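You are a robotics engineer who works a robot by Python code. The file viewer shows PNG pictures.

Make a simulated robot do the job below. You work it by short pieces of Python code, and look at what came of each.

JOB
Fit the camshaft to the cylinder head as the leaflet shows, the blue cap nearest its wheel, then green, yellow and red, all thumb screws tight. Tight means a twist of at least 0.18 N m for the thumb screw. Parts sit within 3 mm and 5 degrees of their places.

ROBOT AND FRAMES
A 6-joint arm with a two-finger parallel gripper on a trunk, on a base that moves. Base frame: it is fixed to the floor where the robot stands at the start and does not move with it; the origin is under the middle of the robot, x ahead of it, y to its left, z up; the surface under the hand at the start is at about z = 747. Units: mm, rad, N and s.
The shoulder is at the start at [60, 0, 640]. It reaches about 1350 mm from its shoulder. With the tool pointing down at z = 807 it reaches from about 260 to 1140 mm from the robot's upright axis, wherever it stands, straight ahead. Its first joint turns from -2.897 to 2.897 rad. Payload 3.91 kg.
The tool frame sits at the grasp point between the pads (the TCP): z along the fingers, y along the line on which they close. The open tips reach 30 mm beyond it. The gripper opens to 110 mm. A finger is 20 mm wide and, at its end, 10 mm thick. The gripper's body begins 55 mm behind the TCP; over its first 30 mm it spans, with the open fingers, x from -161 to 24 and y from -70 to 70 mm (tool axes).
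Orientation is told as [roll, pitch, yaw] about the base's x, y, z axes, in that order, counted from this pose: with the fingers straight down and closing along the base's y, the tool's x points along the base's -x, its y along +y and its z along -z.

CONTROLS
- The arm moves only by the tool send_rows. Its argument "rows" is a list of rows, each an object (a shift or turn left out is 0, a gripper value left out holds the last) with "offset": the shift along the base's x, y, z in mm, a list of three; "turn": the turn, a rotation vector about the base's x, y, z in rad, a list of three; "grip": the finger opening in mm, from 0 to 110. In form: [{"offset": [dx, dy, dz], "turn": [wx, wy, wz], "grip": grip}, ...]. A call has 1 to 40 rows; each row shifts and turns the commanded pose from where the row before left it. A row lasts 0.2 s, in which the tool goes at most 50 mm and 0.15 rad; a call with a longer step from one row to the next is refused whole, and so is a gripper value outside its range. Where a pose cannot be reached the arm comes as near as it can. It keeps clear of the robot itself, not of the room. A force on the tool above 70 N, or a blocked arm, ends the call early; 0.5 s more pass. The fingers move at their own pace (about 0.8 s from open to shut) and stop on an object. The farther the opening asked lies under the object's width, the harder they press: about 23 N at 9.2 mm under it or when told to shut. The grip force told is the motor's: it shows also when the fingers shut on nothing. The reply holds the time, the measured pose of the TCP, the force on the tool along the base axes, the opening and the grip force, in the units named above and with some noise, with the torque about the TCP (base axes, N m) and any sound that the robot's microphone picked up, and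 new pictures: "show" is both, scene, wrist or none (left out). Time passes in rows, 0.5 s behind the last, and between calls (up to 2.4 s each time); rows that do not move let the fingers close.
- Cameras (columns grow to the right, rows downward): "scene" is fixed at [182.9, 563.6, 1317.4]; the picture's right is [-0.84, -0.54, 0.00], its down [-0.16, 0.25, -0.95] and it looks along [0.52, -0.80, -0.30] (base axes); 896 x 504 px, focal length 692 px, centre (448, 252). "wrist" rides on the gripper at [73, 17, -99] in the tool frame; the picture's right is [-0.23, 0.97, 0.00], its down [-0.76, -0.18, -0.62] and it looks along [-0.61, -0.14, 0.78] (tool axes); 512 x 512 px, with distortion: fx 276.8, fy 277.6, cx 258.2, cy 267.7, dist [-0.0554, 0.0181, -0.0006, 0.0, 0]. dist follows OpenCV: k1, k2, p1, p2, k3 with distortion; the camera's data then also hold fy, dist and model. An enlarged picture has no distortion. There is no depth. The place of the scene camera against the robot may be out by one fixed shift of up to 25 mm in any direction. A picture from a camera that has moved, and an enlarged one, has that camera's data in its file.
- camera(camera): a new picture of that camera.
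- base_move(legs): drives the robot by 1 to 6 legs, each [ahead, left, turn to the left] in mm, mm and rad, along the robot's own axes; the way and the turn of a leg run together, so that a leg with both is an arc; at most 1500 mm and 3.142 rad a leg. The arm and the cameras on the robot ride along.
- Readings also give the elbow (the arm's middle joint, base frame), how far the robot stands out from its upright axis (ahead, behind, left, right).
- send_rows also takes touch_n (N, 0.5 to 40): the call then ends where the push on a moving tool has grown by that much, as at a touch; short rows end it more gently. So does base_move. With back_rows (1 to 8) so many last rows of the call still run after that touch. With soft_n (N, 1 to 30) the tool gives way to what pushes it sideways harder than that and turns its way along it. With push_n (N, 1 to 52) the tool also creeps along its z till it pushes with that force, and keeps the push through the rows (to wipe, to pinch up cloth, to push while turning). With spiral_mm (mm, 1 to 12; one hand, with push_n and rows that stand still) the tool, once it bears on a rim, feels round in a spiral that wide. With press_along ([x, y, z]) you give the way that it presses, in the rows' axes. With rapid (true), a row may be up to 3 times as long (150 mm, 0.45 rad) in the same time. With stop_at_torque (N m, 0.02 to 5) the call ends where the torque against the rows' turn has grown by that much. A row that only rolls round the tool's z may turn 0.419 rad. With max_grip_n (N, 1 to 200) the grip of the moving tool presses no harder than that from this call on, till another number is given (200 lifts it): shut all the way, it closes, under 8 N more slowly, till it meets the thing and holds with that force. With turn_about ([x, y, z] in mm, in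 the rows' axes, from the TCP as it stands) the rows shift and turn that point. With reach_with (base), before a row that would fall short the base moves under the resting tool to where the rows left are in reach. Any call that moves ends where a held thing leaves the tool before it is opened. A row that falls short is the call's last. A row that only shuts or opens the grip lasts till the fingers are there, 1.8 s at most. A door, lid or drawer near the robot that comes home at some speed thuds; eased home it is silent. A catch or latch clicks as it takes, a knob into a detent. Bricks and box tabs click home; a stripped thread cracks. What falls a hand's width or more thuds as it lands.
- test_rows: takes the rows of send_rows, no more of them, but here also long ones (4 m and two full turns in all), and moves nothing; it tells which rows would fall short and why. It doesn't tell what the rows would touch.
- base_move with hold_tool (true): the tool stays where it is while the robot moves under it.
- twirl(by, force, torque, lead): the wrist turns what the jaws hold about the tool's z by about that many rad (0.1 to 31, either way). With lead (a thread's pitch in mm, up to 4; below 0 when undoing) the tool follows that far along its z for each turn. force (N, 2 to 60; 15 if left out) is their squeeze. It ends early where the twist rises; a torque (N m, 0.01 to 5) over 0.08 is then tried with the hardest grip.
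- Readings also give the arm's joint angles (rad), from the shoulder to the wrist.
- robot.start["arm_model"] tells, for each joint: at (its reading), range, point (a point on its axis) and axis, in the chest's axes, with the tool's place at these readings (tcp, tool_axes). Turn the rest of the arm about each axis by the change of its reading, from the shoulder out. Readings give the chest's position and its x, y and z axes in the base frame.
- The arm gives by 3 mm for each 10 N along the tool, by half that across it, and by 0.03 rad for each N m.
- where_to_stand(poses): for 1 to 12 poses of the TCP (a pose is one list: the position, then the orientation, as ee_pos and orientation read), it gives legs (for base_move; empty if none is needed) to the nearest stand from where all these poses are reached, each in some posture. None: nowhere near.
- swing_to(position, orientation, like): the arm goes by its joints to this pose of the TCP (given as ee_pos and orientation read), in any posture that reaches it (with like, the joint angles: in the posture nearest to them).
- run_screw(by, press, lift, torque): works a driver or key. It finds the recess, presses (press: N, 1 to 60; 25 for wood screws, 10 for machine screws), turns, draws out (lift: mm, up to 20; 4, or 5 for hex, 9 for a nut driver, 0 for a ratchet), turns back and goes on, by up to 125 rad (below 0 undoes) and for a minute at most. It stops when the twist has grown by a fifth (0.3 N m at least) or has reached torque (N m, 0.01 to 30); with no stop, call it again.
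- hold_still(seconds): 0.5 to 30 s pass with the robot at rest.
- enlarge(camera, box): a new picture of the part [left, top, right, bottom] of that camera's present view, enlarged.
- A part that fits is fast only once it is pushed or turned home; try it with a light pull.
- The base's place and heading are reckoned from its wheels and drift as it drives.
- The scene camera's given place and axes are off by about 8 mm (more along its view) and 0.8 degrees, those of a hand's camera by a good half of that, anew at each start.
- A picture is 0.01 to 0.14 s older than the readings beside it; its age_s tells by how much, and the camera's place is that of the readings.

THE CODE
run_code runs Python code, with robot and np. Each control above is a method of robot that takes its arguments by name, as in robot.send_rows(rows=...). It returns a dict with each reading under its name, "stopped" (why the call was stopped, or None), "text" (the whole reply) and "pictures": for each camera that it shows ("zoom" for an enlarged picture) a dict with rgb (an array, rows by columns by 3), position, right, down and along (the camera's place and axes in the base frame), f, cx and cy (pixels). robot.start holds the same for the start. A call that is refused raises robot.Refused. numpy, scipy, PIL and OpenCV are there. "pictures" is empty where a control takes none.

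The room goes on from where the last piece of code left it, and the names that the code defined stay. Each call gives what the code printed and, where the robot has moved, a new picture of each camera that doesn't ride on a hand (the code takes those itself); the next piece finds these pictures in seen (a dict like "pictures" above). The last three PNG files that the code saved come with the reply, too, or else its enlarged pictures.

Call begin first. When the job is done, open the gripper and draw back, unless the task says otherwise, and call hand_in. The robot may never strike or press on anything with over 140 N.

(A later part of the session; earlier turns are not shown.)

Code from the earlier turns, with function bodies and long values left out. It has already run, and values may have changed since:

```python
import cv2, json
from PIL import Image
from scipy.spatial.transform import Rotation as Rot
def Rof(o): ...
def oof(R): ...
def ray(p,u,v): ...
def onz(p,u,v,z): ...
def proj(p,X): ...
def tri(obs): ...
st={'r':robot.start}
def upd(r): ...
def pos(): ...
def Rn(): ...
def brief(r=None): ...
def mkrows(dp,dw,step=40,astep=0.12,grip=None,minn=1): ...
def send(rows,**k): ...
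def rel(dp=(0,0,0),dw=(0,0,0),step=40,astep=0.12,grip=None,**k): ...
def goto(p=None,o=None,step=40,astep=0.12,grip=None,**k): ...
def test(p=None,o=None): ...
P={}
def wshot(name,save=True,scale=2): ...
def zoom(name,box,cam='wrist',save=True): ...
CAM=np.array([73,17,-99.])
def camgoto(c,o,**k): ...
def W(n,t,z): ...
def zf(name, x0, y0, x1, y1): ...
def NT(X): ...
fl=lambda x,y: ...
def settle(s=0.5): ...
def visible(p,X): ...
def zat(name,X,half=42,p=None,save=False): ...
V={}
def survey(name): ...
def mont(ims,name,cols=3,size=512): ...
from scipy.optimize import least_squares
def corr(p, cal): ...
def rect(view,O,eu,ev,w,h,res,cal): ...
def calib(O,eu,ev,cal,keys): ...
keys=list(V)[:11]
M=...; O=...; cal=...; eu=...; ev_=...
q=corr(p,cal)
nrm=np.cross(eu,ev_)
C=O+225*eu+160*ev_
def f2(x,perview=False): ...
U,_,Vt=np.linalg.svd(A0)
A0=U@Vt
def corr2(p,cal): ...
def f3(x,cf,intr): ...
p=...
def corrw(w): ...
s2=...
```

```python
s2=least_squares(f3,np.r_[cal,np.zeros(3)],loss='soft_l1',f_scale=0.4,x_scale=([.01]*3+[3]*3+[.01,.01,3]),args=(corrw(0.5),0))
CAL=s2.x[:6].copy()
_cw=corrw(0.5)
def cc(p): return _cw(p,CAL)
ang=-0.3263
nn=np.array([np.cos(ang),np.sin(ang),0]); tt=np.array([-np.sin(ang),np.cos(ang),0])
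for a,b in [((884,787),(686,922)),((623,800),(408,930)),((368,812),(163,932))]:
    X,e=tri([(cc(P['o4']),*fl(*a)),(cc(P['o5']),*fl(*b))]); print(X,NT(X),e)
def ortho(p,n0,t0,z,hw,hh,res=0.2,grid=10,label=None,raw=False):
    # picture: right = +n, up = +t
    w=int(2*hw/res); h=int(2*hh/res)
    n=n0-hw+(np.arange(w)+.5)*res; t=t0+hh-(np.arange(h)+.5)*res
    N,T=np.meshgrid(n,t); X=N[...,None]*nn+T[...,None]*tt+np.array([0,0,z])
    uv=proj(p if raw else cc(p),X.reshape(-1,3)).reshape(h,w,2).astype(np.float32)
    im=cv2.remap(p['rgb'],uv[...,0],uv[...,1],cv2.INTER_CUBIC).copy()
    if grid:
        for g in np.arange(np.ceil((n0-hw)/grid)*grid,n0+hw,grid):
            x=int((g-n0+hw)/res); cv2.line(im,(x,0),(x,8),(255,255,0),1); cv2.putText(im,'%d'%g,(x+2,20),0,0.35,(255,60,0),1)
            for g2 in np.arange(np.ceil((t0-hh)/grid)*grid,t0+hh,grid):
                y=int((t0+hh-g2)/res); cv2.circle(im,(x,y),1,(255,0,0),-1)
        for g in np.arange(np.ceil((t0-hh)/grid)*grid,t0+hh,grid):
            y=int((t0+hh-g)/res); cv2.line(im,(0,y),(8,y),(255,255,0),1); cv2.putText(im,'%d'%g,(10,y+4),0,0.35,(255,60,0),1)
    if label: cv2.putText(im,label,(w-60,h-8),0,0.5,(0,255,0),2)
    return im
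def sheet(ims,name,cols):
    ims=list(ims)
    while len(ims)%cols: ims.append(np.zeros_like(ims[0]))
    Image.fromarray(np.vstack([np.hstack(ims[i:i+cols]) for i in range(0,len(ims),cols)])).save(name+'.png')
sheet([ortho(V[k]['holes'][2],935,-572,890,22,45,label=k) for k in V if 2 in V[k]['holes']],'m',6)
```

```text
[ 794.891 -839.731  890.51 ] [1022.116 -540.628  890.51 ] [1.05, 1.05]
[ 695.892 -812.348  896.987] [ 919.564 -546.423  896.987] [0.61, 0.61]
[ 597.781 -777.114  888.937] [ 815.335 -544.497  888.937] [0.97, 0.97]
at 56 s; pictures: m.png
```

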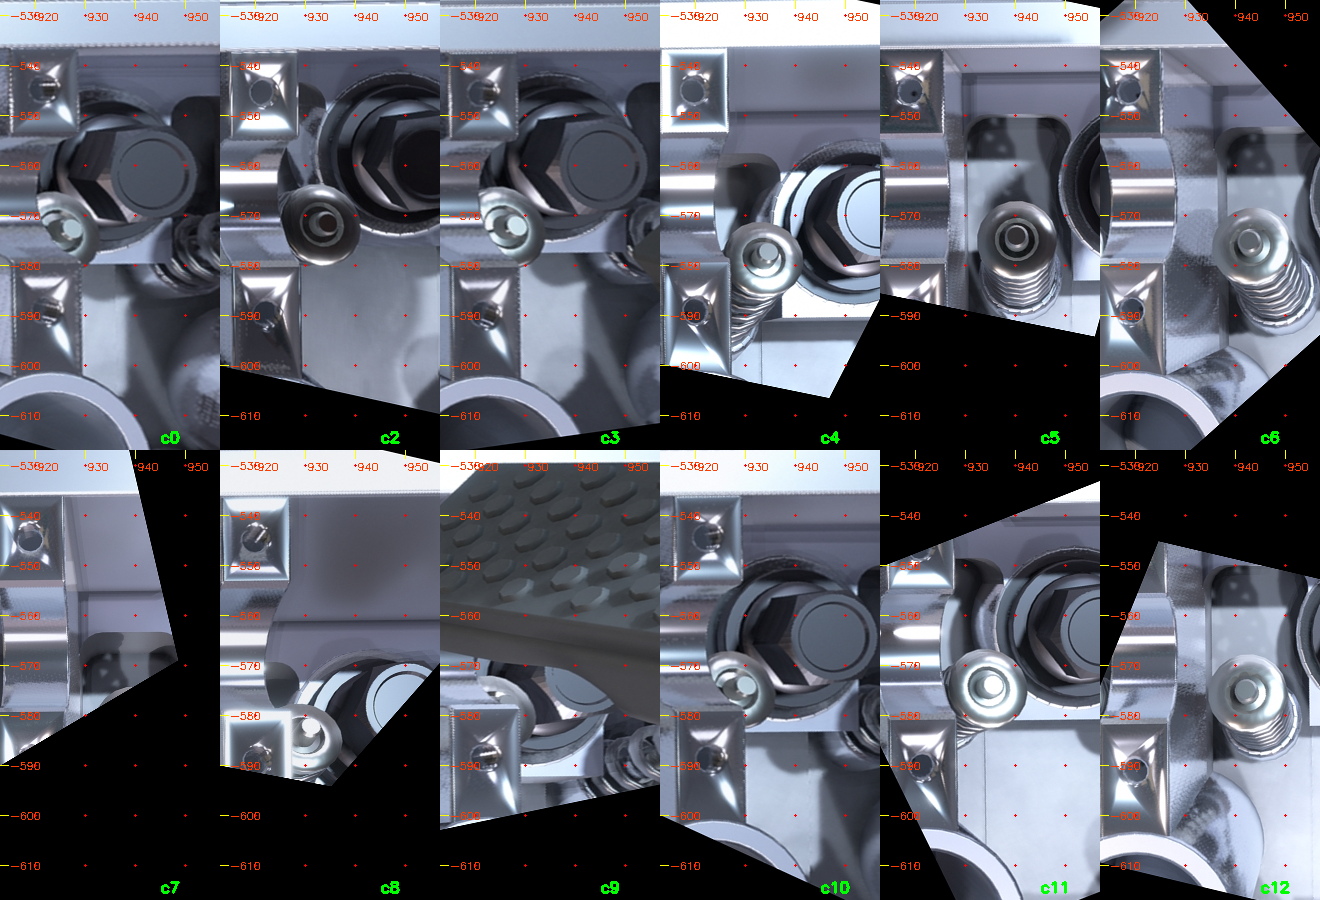

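```python
def best(k,X):
    c=list(V[k]['holes'].values())+V[k]['tiles']; out=None;bs=0
    if not visible(cc(V[k]['raw']),X): return None
    for p in c:
        u,v=proj(cc(p),X)[0]; d=min(u,v,511-u,511-v)
        sc=p['f']*(1 if d>110 else 0.3 if d>20 else 0)
        if sc>bs: bs=sc;out=p
    return out
for grp,name in (((0,1),'ma'),((2,3),'mb')):
    ims=[]
    for i in grp:
        n0=716+102*i; row=[]
        for k in V:
            p=best(k,W(n0,-567,892))
            if p is not None and k!='c9': row.append(ortho(p,n0,-567,892,14,36,res=0.16,label=k))
        row=row[:8]
        while len(row)<8: row.append(np.zeros_like(row[0]))
        ims+=row
    sheet(ims,name,8)
```

```text
at 56 s; pictures: ma.png, mb.png
```

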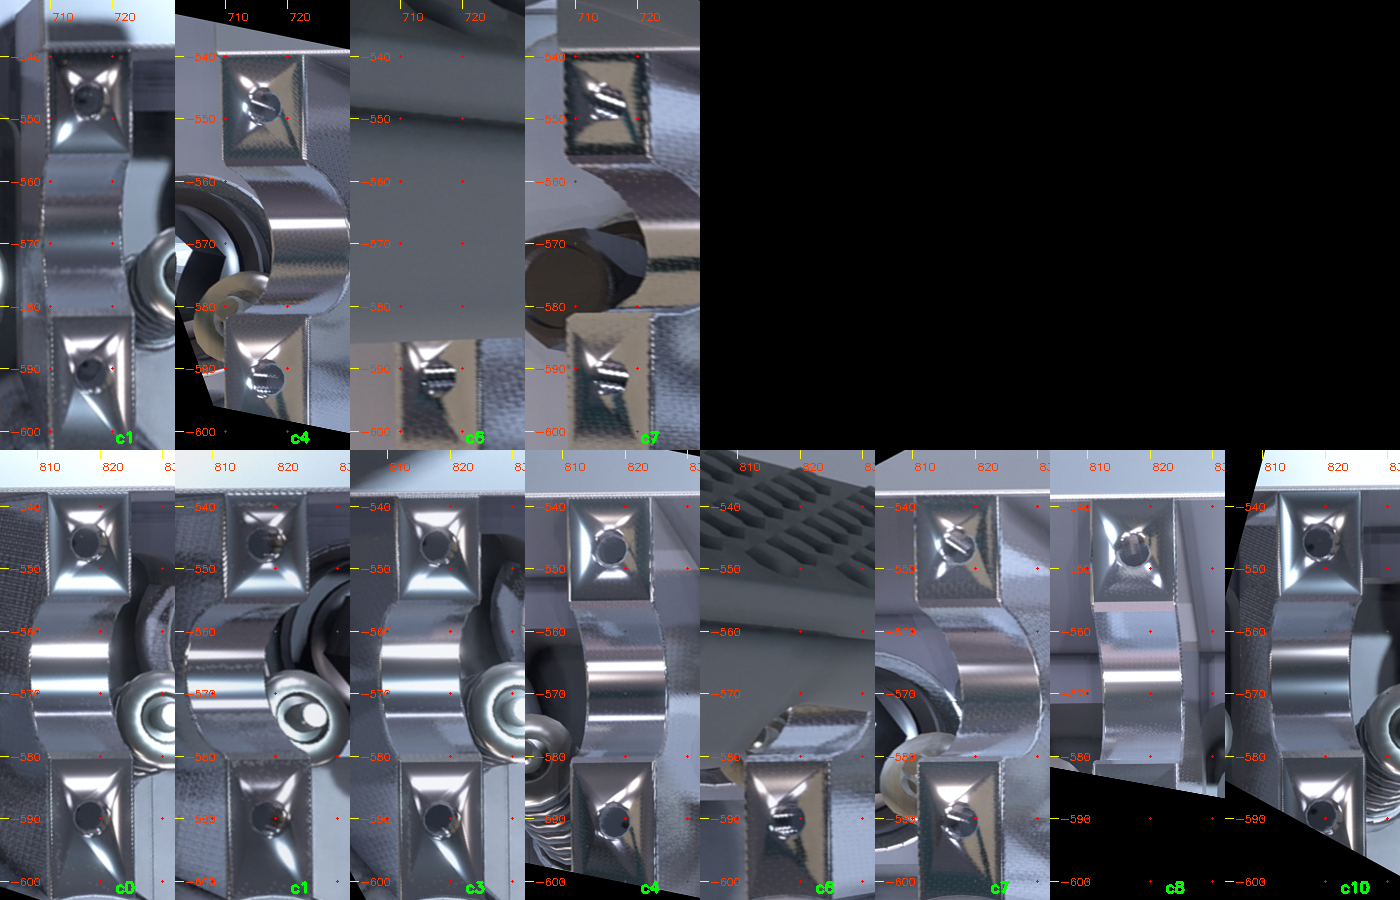

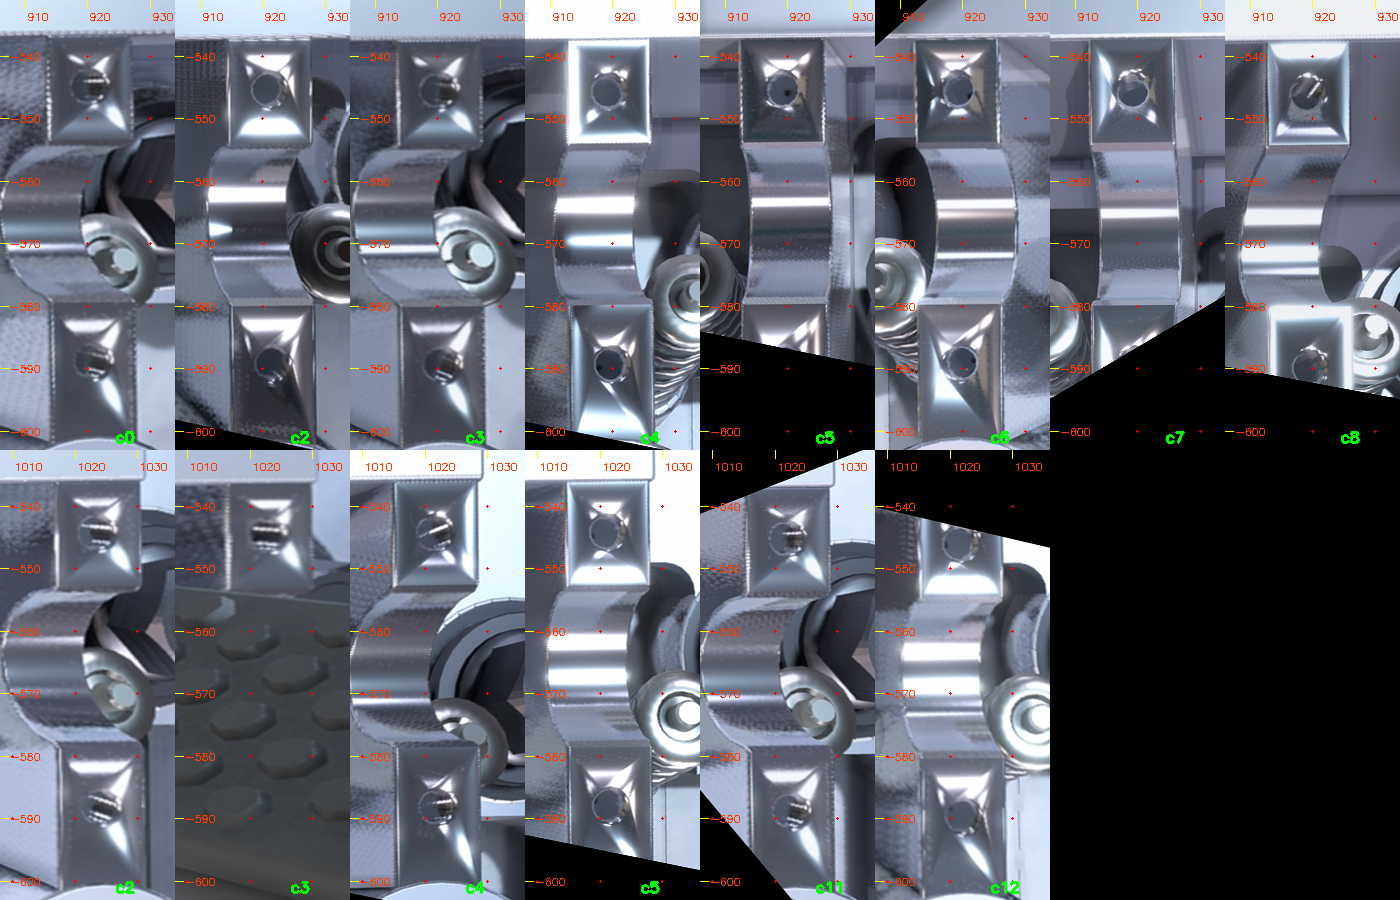

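```python
HD=[np.array([715.7+102*i,-547.4+0.95*i,892.5]) for i in range(4)]
HS=[np.array([716.1+102*i,-591.2+0.95*i,892.5]) for i in range(4)]
YAW=-0.3168
goto(W(800,-560,1100),[0,0,YAW]); goto(W(760,-90,1100),[0,0,YAW]); goto(W(760,-90,940),[0,0,YAW])
def survey2(name,pts={},half=50):
    settle()
    p=wshot(name,save=False); V[name]={'raw':p,'tiles':[],'holes':{}}
    for b in ([0,0,200,200],[156,0,356,200],[312,0,512,200],[60,140,260,340],[220,120,420,320]):
        V[name]['tiles'].append(zoom('_t',b,save=False))
    for k,X in pts.items():
        if visible(cc(p),X): V[name]['holes'][k]=zat('_t',X,half,cc(p))
    print(name,NT(pos()),st['r']['orientation'],list(V[name]['holes']))
    return p
survey2('t0'); 
goto(W(920,-90,940),[0,0,YAW]); survey2('t1')
mont([V[k]['raw']['rgb'] for k in('t0','t1')],'m',2,768)
```

```text
t0 [761.443 -88.18  941.   ] [0.002, -0.002, -0.313] []
t1 [918.564 -92.018 938.8  ] [0.002, -0.002, -0.312] []
at 67 s; pictures: scene, m.png
```

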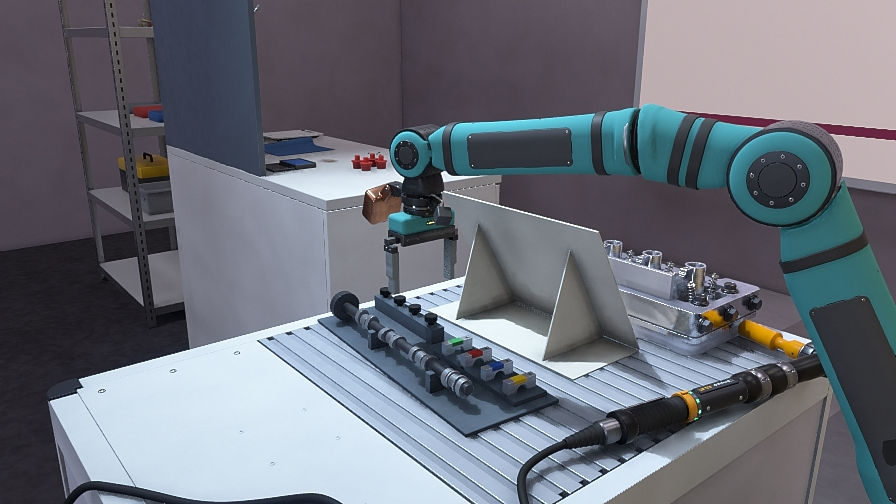

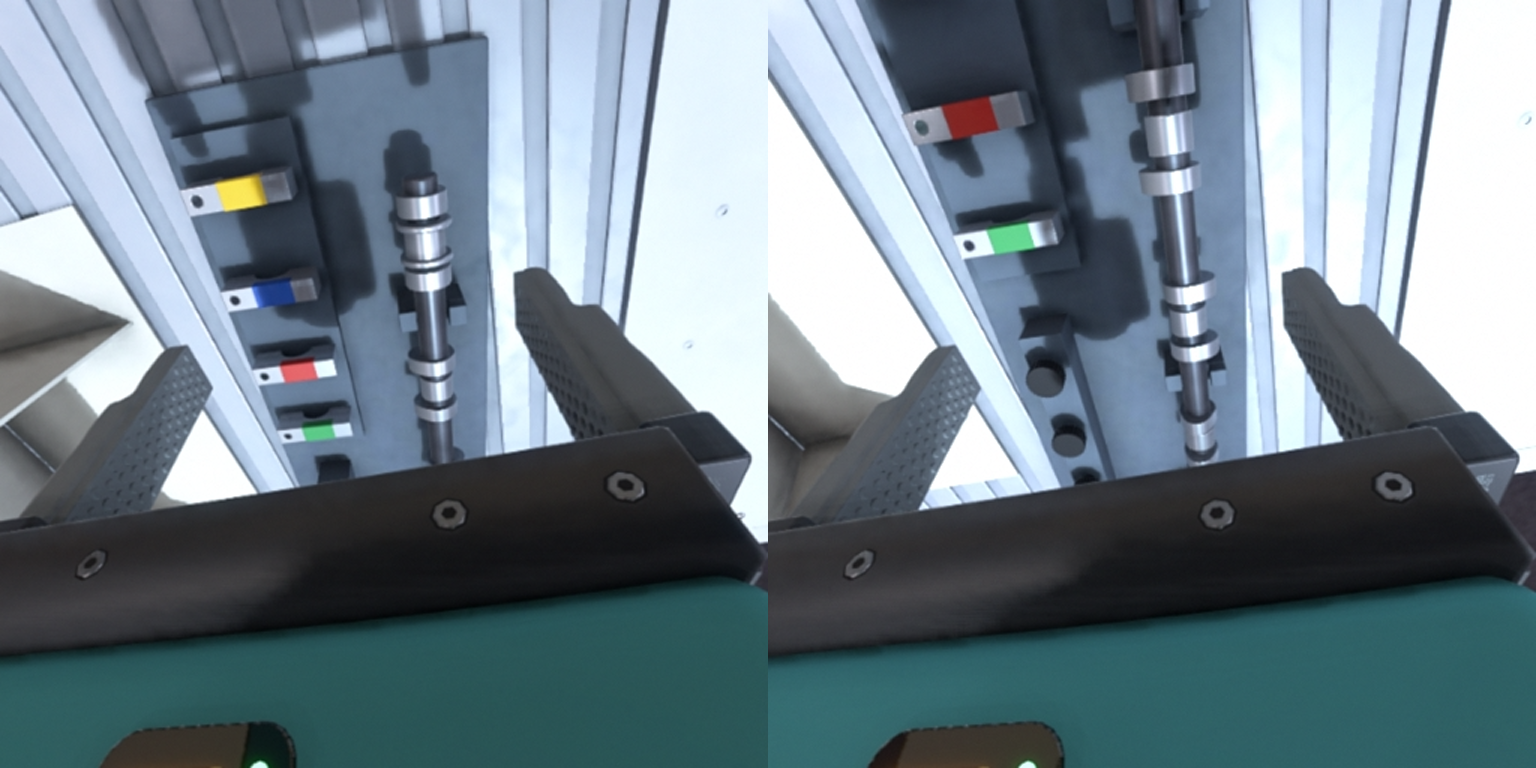

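```python
a,b=cc(P['t0']),cc(P['t1'])
g=lambda x,y:((x%768)/1.5-.17,y/1.5-.17)
for n,pa,pb in [('redhole',(264,376),(922,127)),('greenhole',(288,436),(969,245)),('j2',(436,388),(1170,134))]:
    X,e=tri([(a,*g(*pa)),(b,*g(*pb))]); print(n,NT(X),e)
for n,pa,z in [('yel',(197,202),777),('blue',(235,300),777),('j1',(426,242),790),('end',(420,182),790)]: print(n,NT(onz(a,*g(*pa),z)))
for n,pa,z in [('s1',(1045,380),795),('s2',(1069,440),795),('j3',(1188,322),790)]: print(n,NT(onz(b,*g(*pa),z)))
goto(W(1040,-90,930),[0,0,YAW]); survey2('t2')
goto(W(1000,-110,930),[0,0,YAW-1.2]); survey2('t3')
mont([V[k]['raw']['rgb'] for k in('t2','t3')],'m',2,768)
```

```text
redhole [ 846.724 -183.122  786.093] [0.54, 0.54]
greenhole [ 906.758 -187.156  786.75 ] [0.42, 0.42]
j2 [876.188 -61.423 797.968] [0.87, 0.87]
yel [ 728.21  -178.844  777.   ]
blue [ 790.12  -183.181  777.   ]
j1 [775.845 -53.149 790.   ]
end [743.58  -51.294 790.   ]
s1 [1003.564 -174.847  795.   ]
s2 [1062.872 -177.965  795.   ]
j3 [983.211 -68.796 790.   ]
t2 [1040.27   -89.473  928.7  ] [0.004, -0.001, -0.323] []
t3 [1001.6   -111.532  931.7  ] [-0.007, 0.002, -1.516] []
at 72 s; pictures: scene, m.png
```

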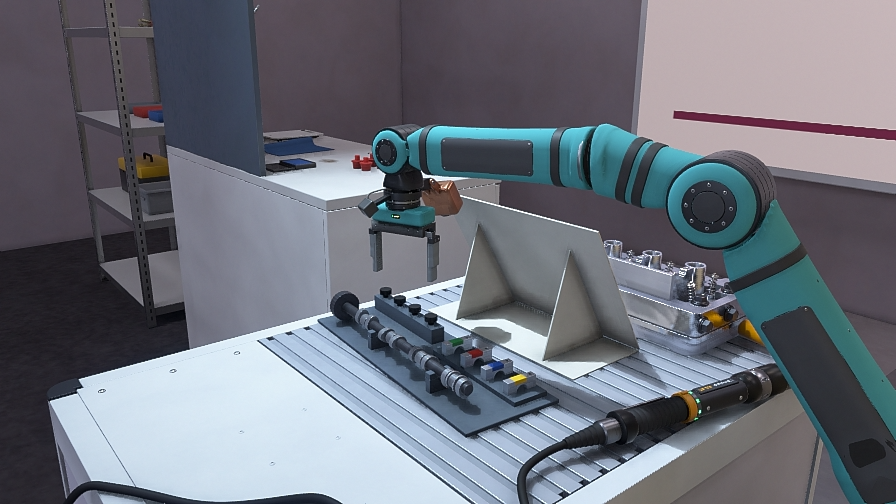

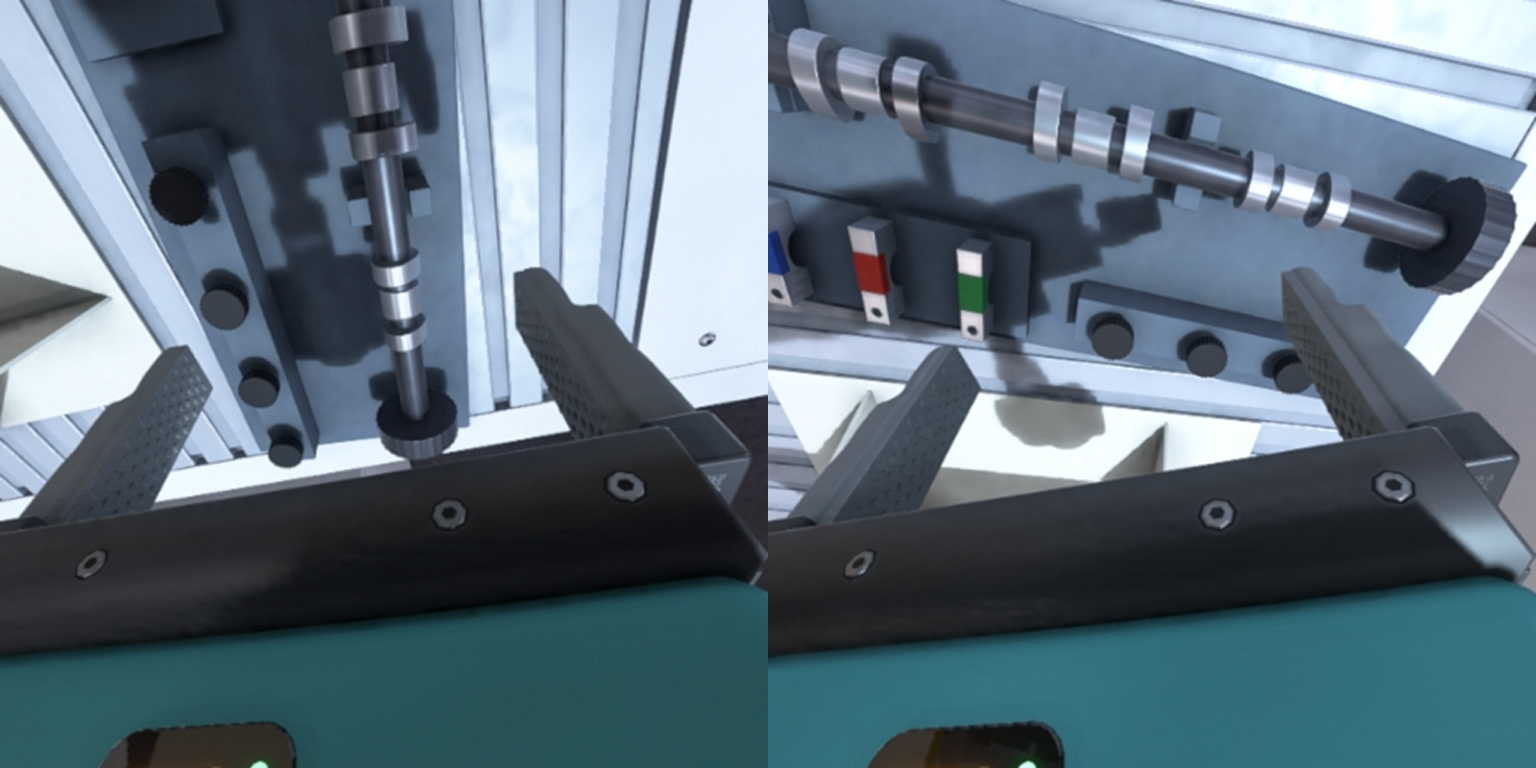

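```python
CJ={('j',i):W(774+102*i,-55-6.5*i,797) for i in range(4)}
CJ.update({('c',i):W(726.7+60*i,-153-4*i,786) for i in range(4)})
CJ.update({('s',i):W(995+56*i,-170-4*i,808) for i in range(4)})
goto(W(1000,-70,930),[0,0,YAW]); 
goto(W(1040,-30,900),[0,0,YAW+1.57]); survey2('t4',CJ)
goto(W(910,-25,900),[0,0,YAW+1.57]); survey2('t5',CJ)
goto(W(780,-20,900),[0,0,YAW+1.57]); survey2('t6',CJ)
mont([V[k]['raw']['rgb'] for k in('t4','t5','t6')],'m',3,512)
def bestp(k,X):
    return best(k,X)
def orthoall(k,n0,t0,z,hw,hh,res=0.3,grid=10):
    out=None
    for p in sorted([V[k]['raw']]+V[k]['tiles']+list(V[k]['holes'].values()),key=lambda p:p['f']):
        im=ortho(p,n0,t0,z,hw,hh,res,grid=0)
        q=dict(p); q['rgb']=np.full_like(p['rgb'],255); m=ortho(q,n0,t0,z,hw,hh,res,grid=0)[...,0]>254
        m=cv2.erode(m.astype(np.uint8),np.ones((3,3)))>0
        if out is None: out=im
        else: out[m]=im[m]
    return gridon(out,n0,t0,hw,hh,res,grid,k)
def gridon(im,n0,t0,hw,hh,res,grid,label=None):
    h,w=im.shape[:2]
    for g in np.arange(np.ceil((n0-hw)/grid)*grid,n0+hw,grid):
        x=int((g-n0+hw)/res); cv2.line(im,(x,0),(x,8),(255,255,0),1); cv2.putText(im,'%d'%g,(x+2,20),0,0.33,(255,60,0),1)
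        for g2 in np.arange(np.ceil((t0-hh)/grid)*grid,t0+hh,grid):
            y=int((t0+hh-g2)/res); cv2.circle(im,(x,y),1,(255,0,0),-1)
    for g in np.arange(np.ceil((t0-hh)/grid)*grid,t0+hh,grid):
        y=int((t0+hh-g)/res); cv2.line(im,(0,y),(8,y),(255,255,0),1); cv2.putText(im,'%d'%g,(10,y+4),0,0.35,(255,60,0),1)
    if label: cv2.putText(im,label,(w-60,h-8),0,0.5,(0,255,0),2)
    return im
sheet([orthoall(k,965,-66,790,235,42,res=0.32) for k in('t0','t1','t3','t4','t5','t6')],'m2',1)
```

```text
t4 [1041.022  -32.421  898.8  ] [-0.001, -0.004, 1.255] [('j', 1), ('j', 2), ('j', 3)]
t5 [908.648 -25.592 901.2  ] [-0.001, -0.004, 1.255] [('j', 0), ('j', 1), ('j', 2)]
t6 [783.577 -18.192 900.4  ] [0.003, 0.004, 1.255] [('j', 0), ('j', 1)]
at 83 s; pictures: scene, m.png, m2.png
```

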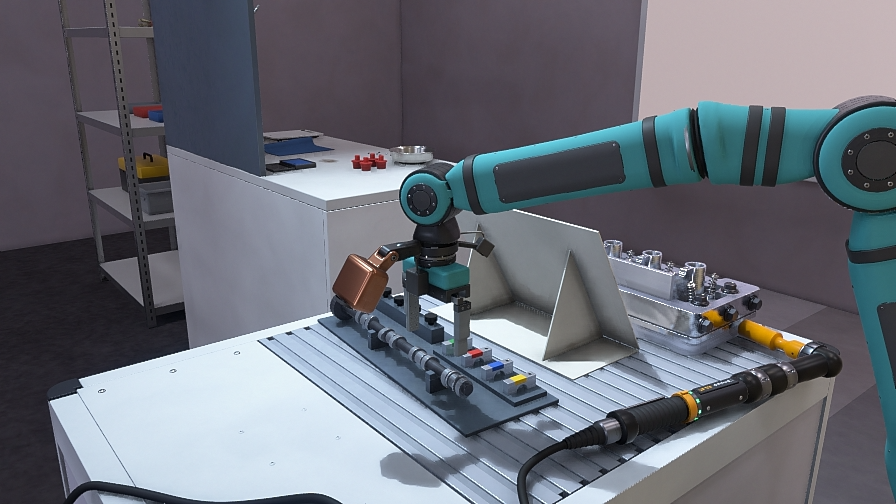

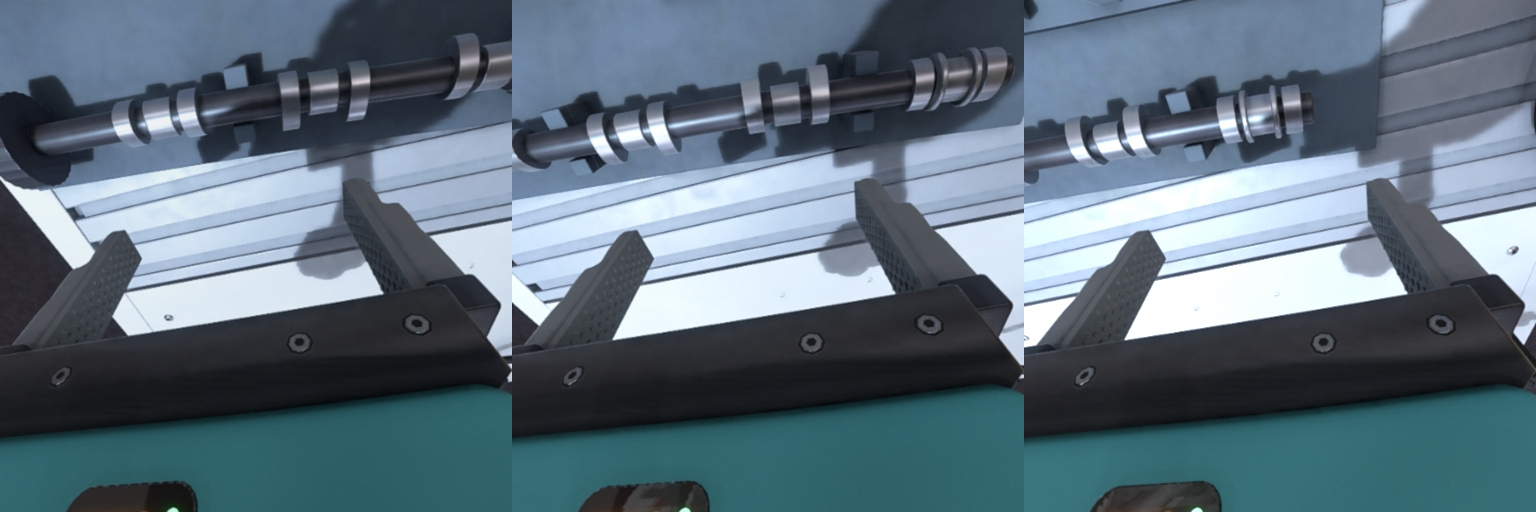

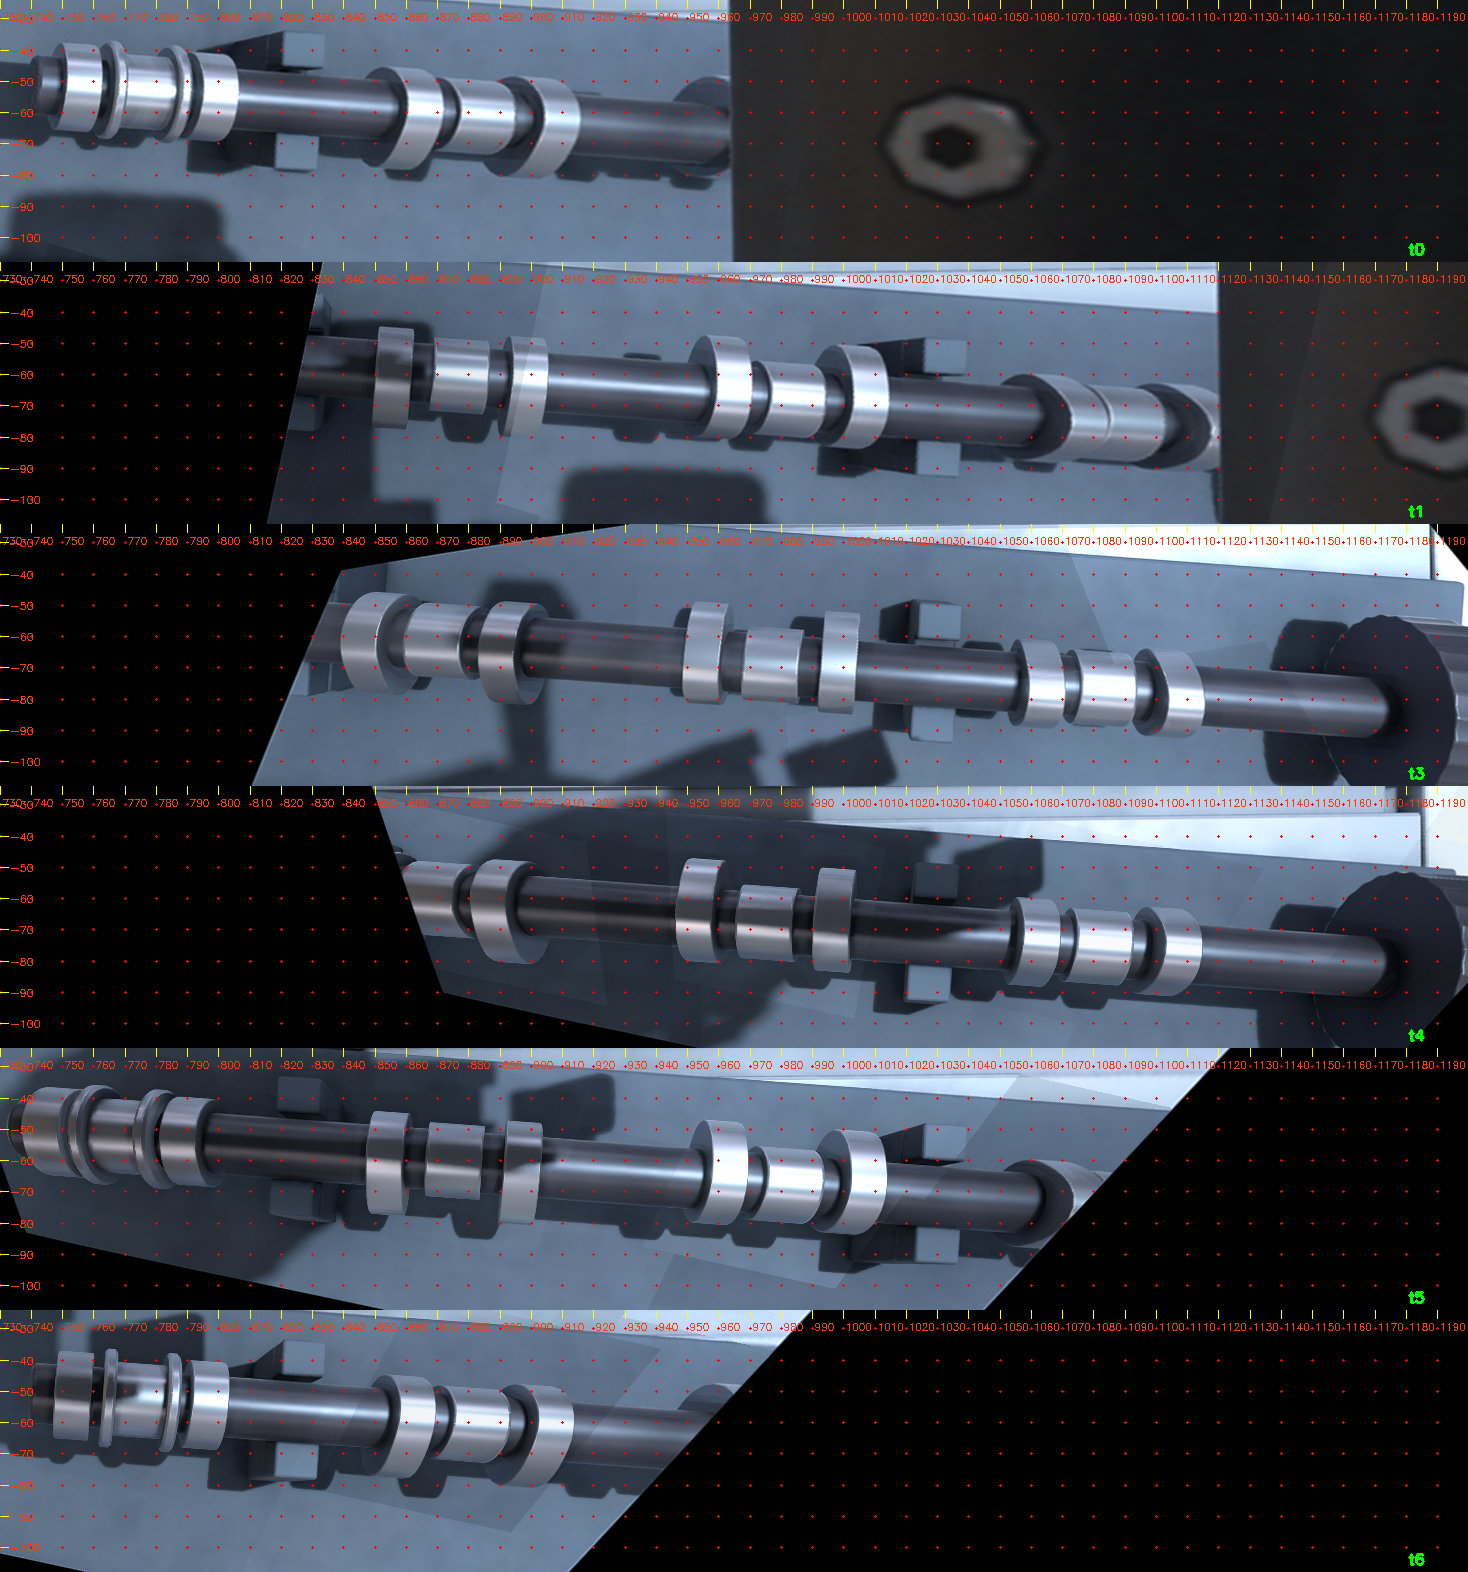

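```python
def trio(obs,z):
    # obs: (view, n, t) seen on plane z
    A=np.zeros((3,3));b=np.zeros(3);rs=[]
    for k,n,t in obs:
        o=cc(V[k]['raw'])['position']; d=W(n,t,z)-o; d/=np.linalg.norm(d); M_=np.eye(3)-np.outer(d,d);A+=M_;b+=M_@o;rs.append((o,M_))
    X=np.linalg.solve(A,b); return NT(X),[round(float(np.linalg.norm(M_@(X-o))),2) for o,M_ in rs]
print('spring',trio([('c0',927,-572.8),('c2',933.4,-571.6),('c4',933.8,-578),('c5',940,-574.4),('c6',942.6,-575),('c12',942.4,-575.2)],890))
print('bolt',trio([('c0',944,-561),('c3',945.6,-561),('c4',956,-569.5),('c10',948,-564)],890))
sheet([orthoall(k,870,-585,892,100,65,res=0.28) for k in('c0','c3','c4','c7','c11','c12')],'m',2)
sheet([orthoall('t6',775,-52,790,40,25,res=0.11,grid=5),orthoall('t0',775,-52,790,40,25,res=0.11,grid=5),orthoall('t5',877,-60,790,40,25,res=0.11,grid=5),orthoall('t1',877,-60,790,40,25,res=0.11,grid=5),orthoall('t4',1079,-75,790,40,25,res=0.11,grid=5),orthoall('t3',979,-68,790,40,25,res=0.11,grid=5)],'m2',2)
```

```text
spring (array([ 940.01 , -575.453,  872.52 ]), [0.7, 0.57, 1.0, 0.45, 0.71, 1.79])
bolt (array([ 967.754, -564.063,  861.698]), [1.26, 0.89, 0.98, 0.98])
at 83 s; pictures: m.png, m2.png
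```

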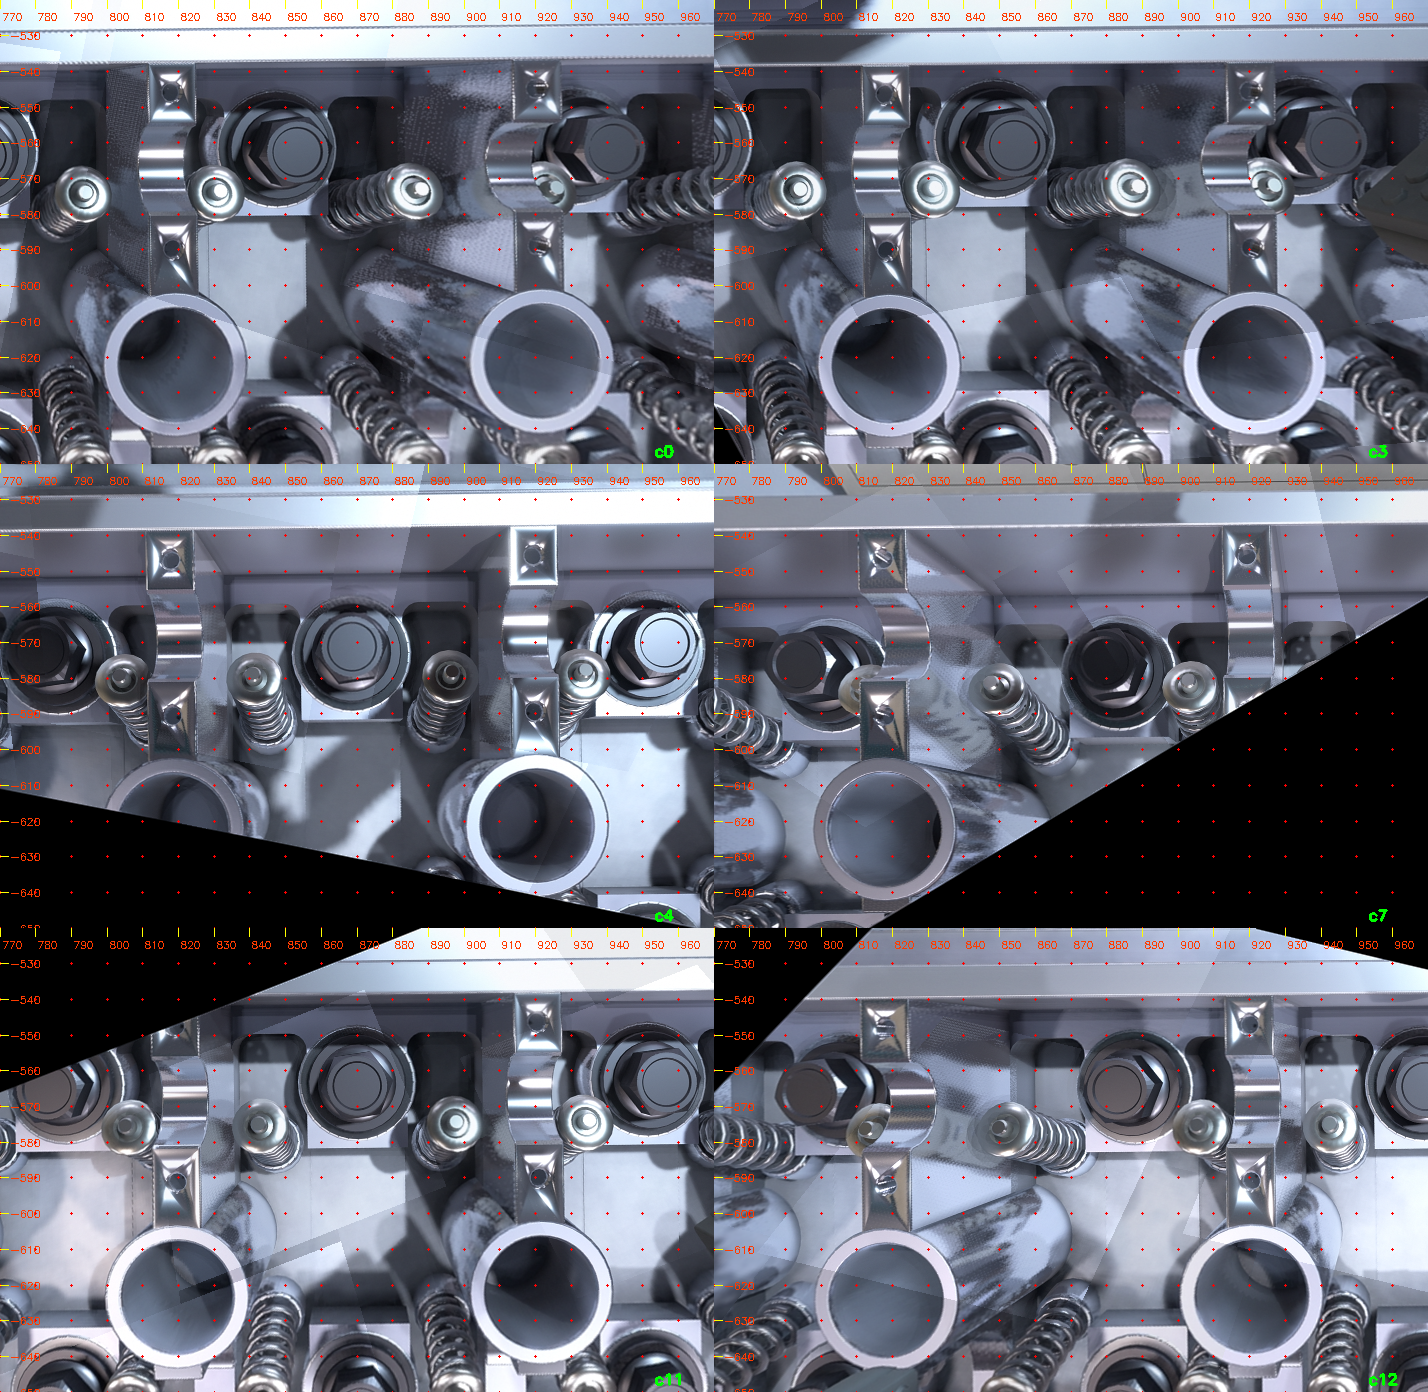

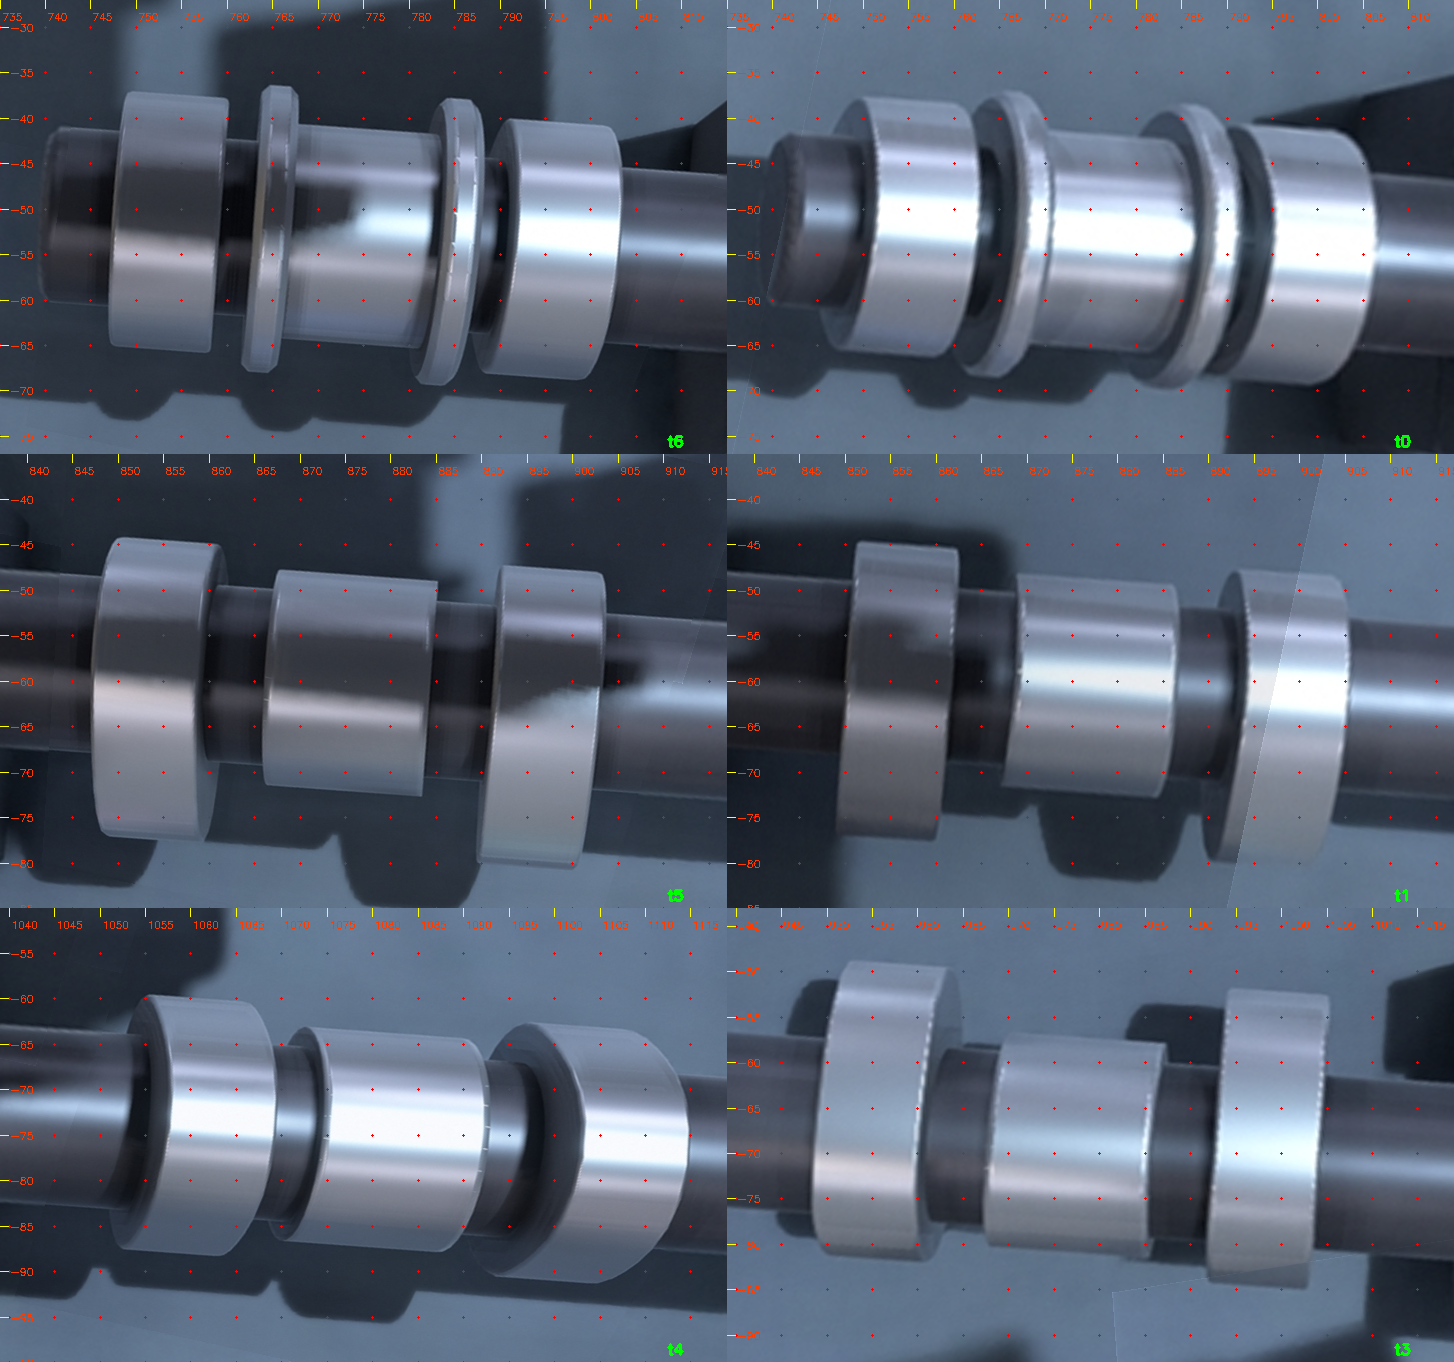

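```python
def est(p=None):
    p=p or wshot('_tmp',save=False)
    A=np.stack([p['right'],p['down'],p['along']],1); Rc=A@A0.T
    U,_,Vt=np.linalg.svd(Rc+p['R']); R=U@Vt
    return 0.5*(p['tcp']+p['position']-Rc@CAM),R
def fine(X,o,tol=0.45,atol=0.003,it=3,grip=None,step=40,verbose=True):
    R=Rof(o) if np.ndim(o)==1 else o
    if np.linalg.norm(X-pos())>3 or grip is not None or np.linalg.norm(Rot.from_matrix(R@Rn().T).as_rotvec())>0.02:
        r=goto(X,R,grip=grip,step=step)
        if r['stopped']: return r
    for i in range(it+1):
        settle(); T,Re=est(); d=X-T; w=Rot.from_matrix(R@Re.T).as_rotvec()
        if (np.abs(d).max()<tol and np.abs(w).max()<atol) or i==it: break
        rel(d*0.9,w*0.9)
    if verbose: print('fine it',i,'at',NT(T),'err',NT(-d),'rot err',-w*1000,'F',st['r'].get('mean force'),'M',st['r']['moment'])
SY=-0.400
sdir=np.array([np.cos(SY),np.sin(SY),0])
J0=W(774.4,-53.0,790)
GS=163.0
G=J0+sdir*GS
goto(W(937,-65,900),[0,0,SY],grip=42)
fine(G+[0,0,70],[0,0,SY])
p=wshot('g0',save=False); q=cc(p)
im=cv2.resize(p['rgb'],(1024,1024),interpolation=cv2.INTER_CUBIC)
def mark(im,q,X,col=(255,0,0),sc=2):
    for u,v in proj(q,X): cv2.circle(im,(int((u+.5)*sc),int((v+.5)*sc)),2,col,-1)
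T,Re=est(p); w=st['r']['grip_width']/2
mark(im,q,[T+Re@np.array([x,y,30]) for x in(-10,10) for y in(-w,w)],(0,255,0))
mark(im,q,[J0+sdir*s for s in range(0,400,10)])
Image.fromarray(im).save('m.png'); brief()
```

```text
fine it 3 at [936.937 -65.249 860.281] err [-0.021 -0.247  0.281] rot err [ 1.188 -3.578  7.685] F [0.15, -0.09, -0.16] M [-0.01, 0.01, 0.0]
pos [867.6, -362.4, 859.9] ori [0.003, -0.003, -0.392] F [0.1, 0.3, -0.8] M [-0.01, 0.01, 0.0] w 42.5 gf 0.0 stop None t 90.6
at 91 s; pictures: scene, m.png
```

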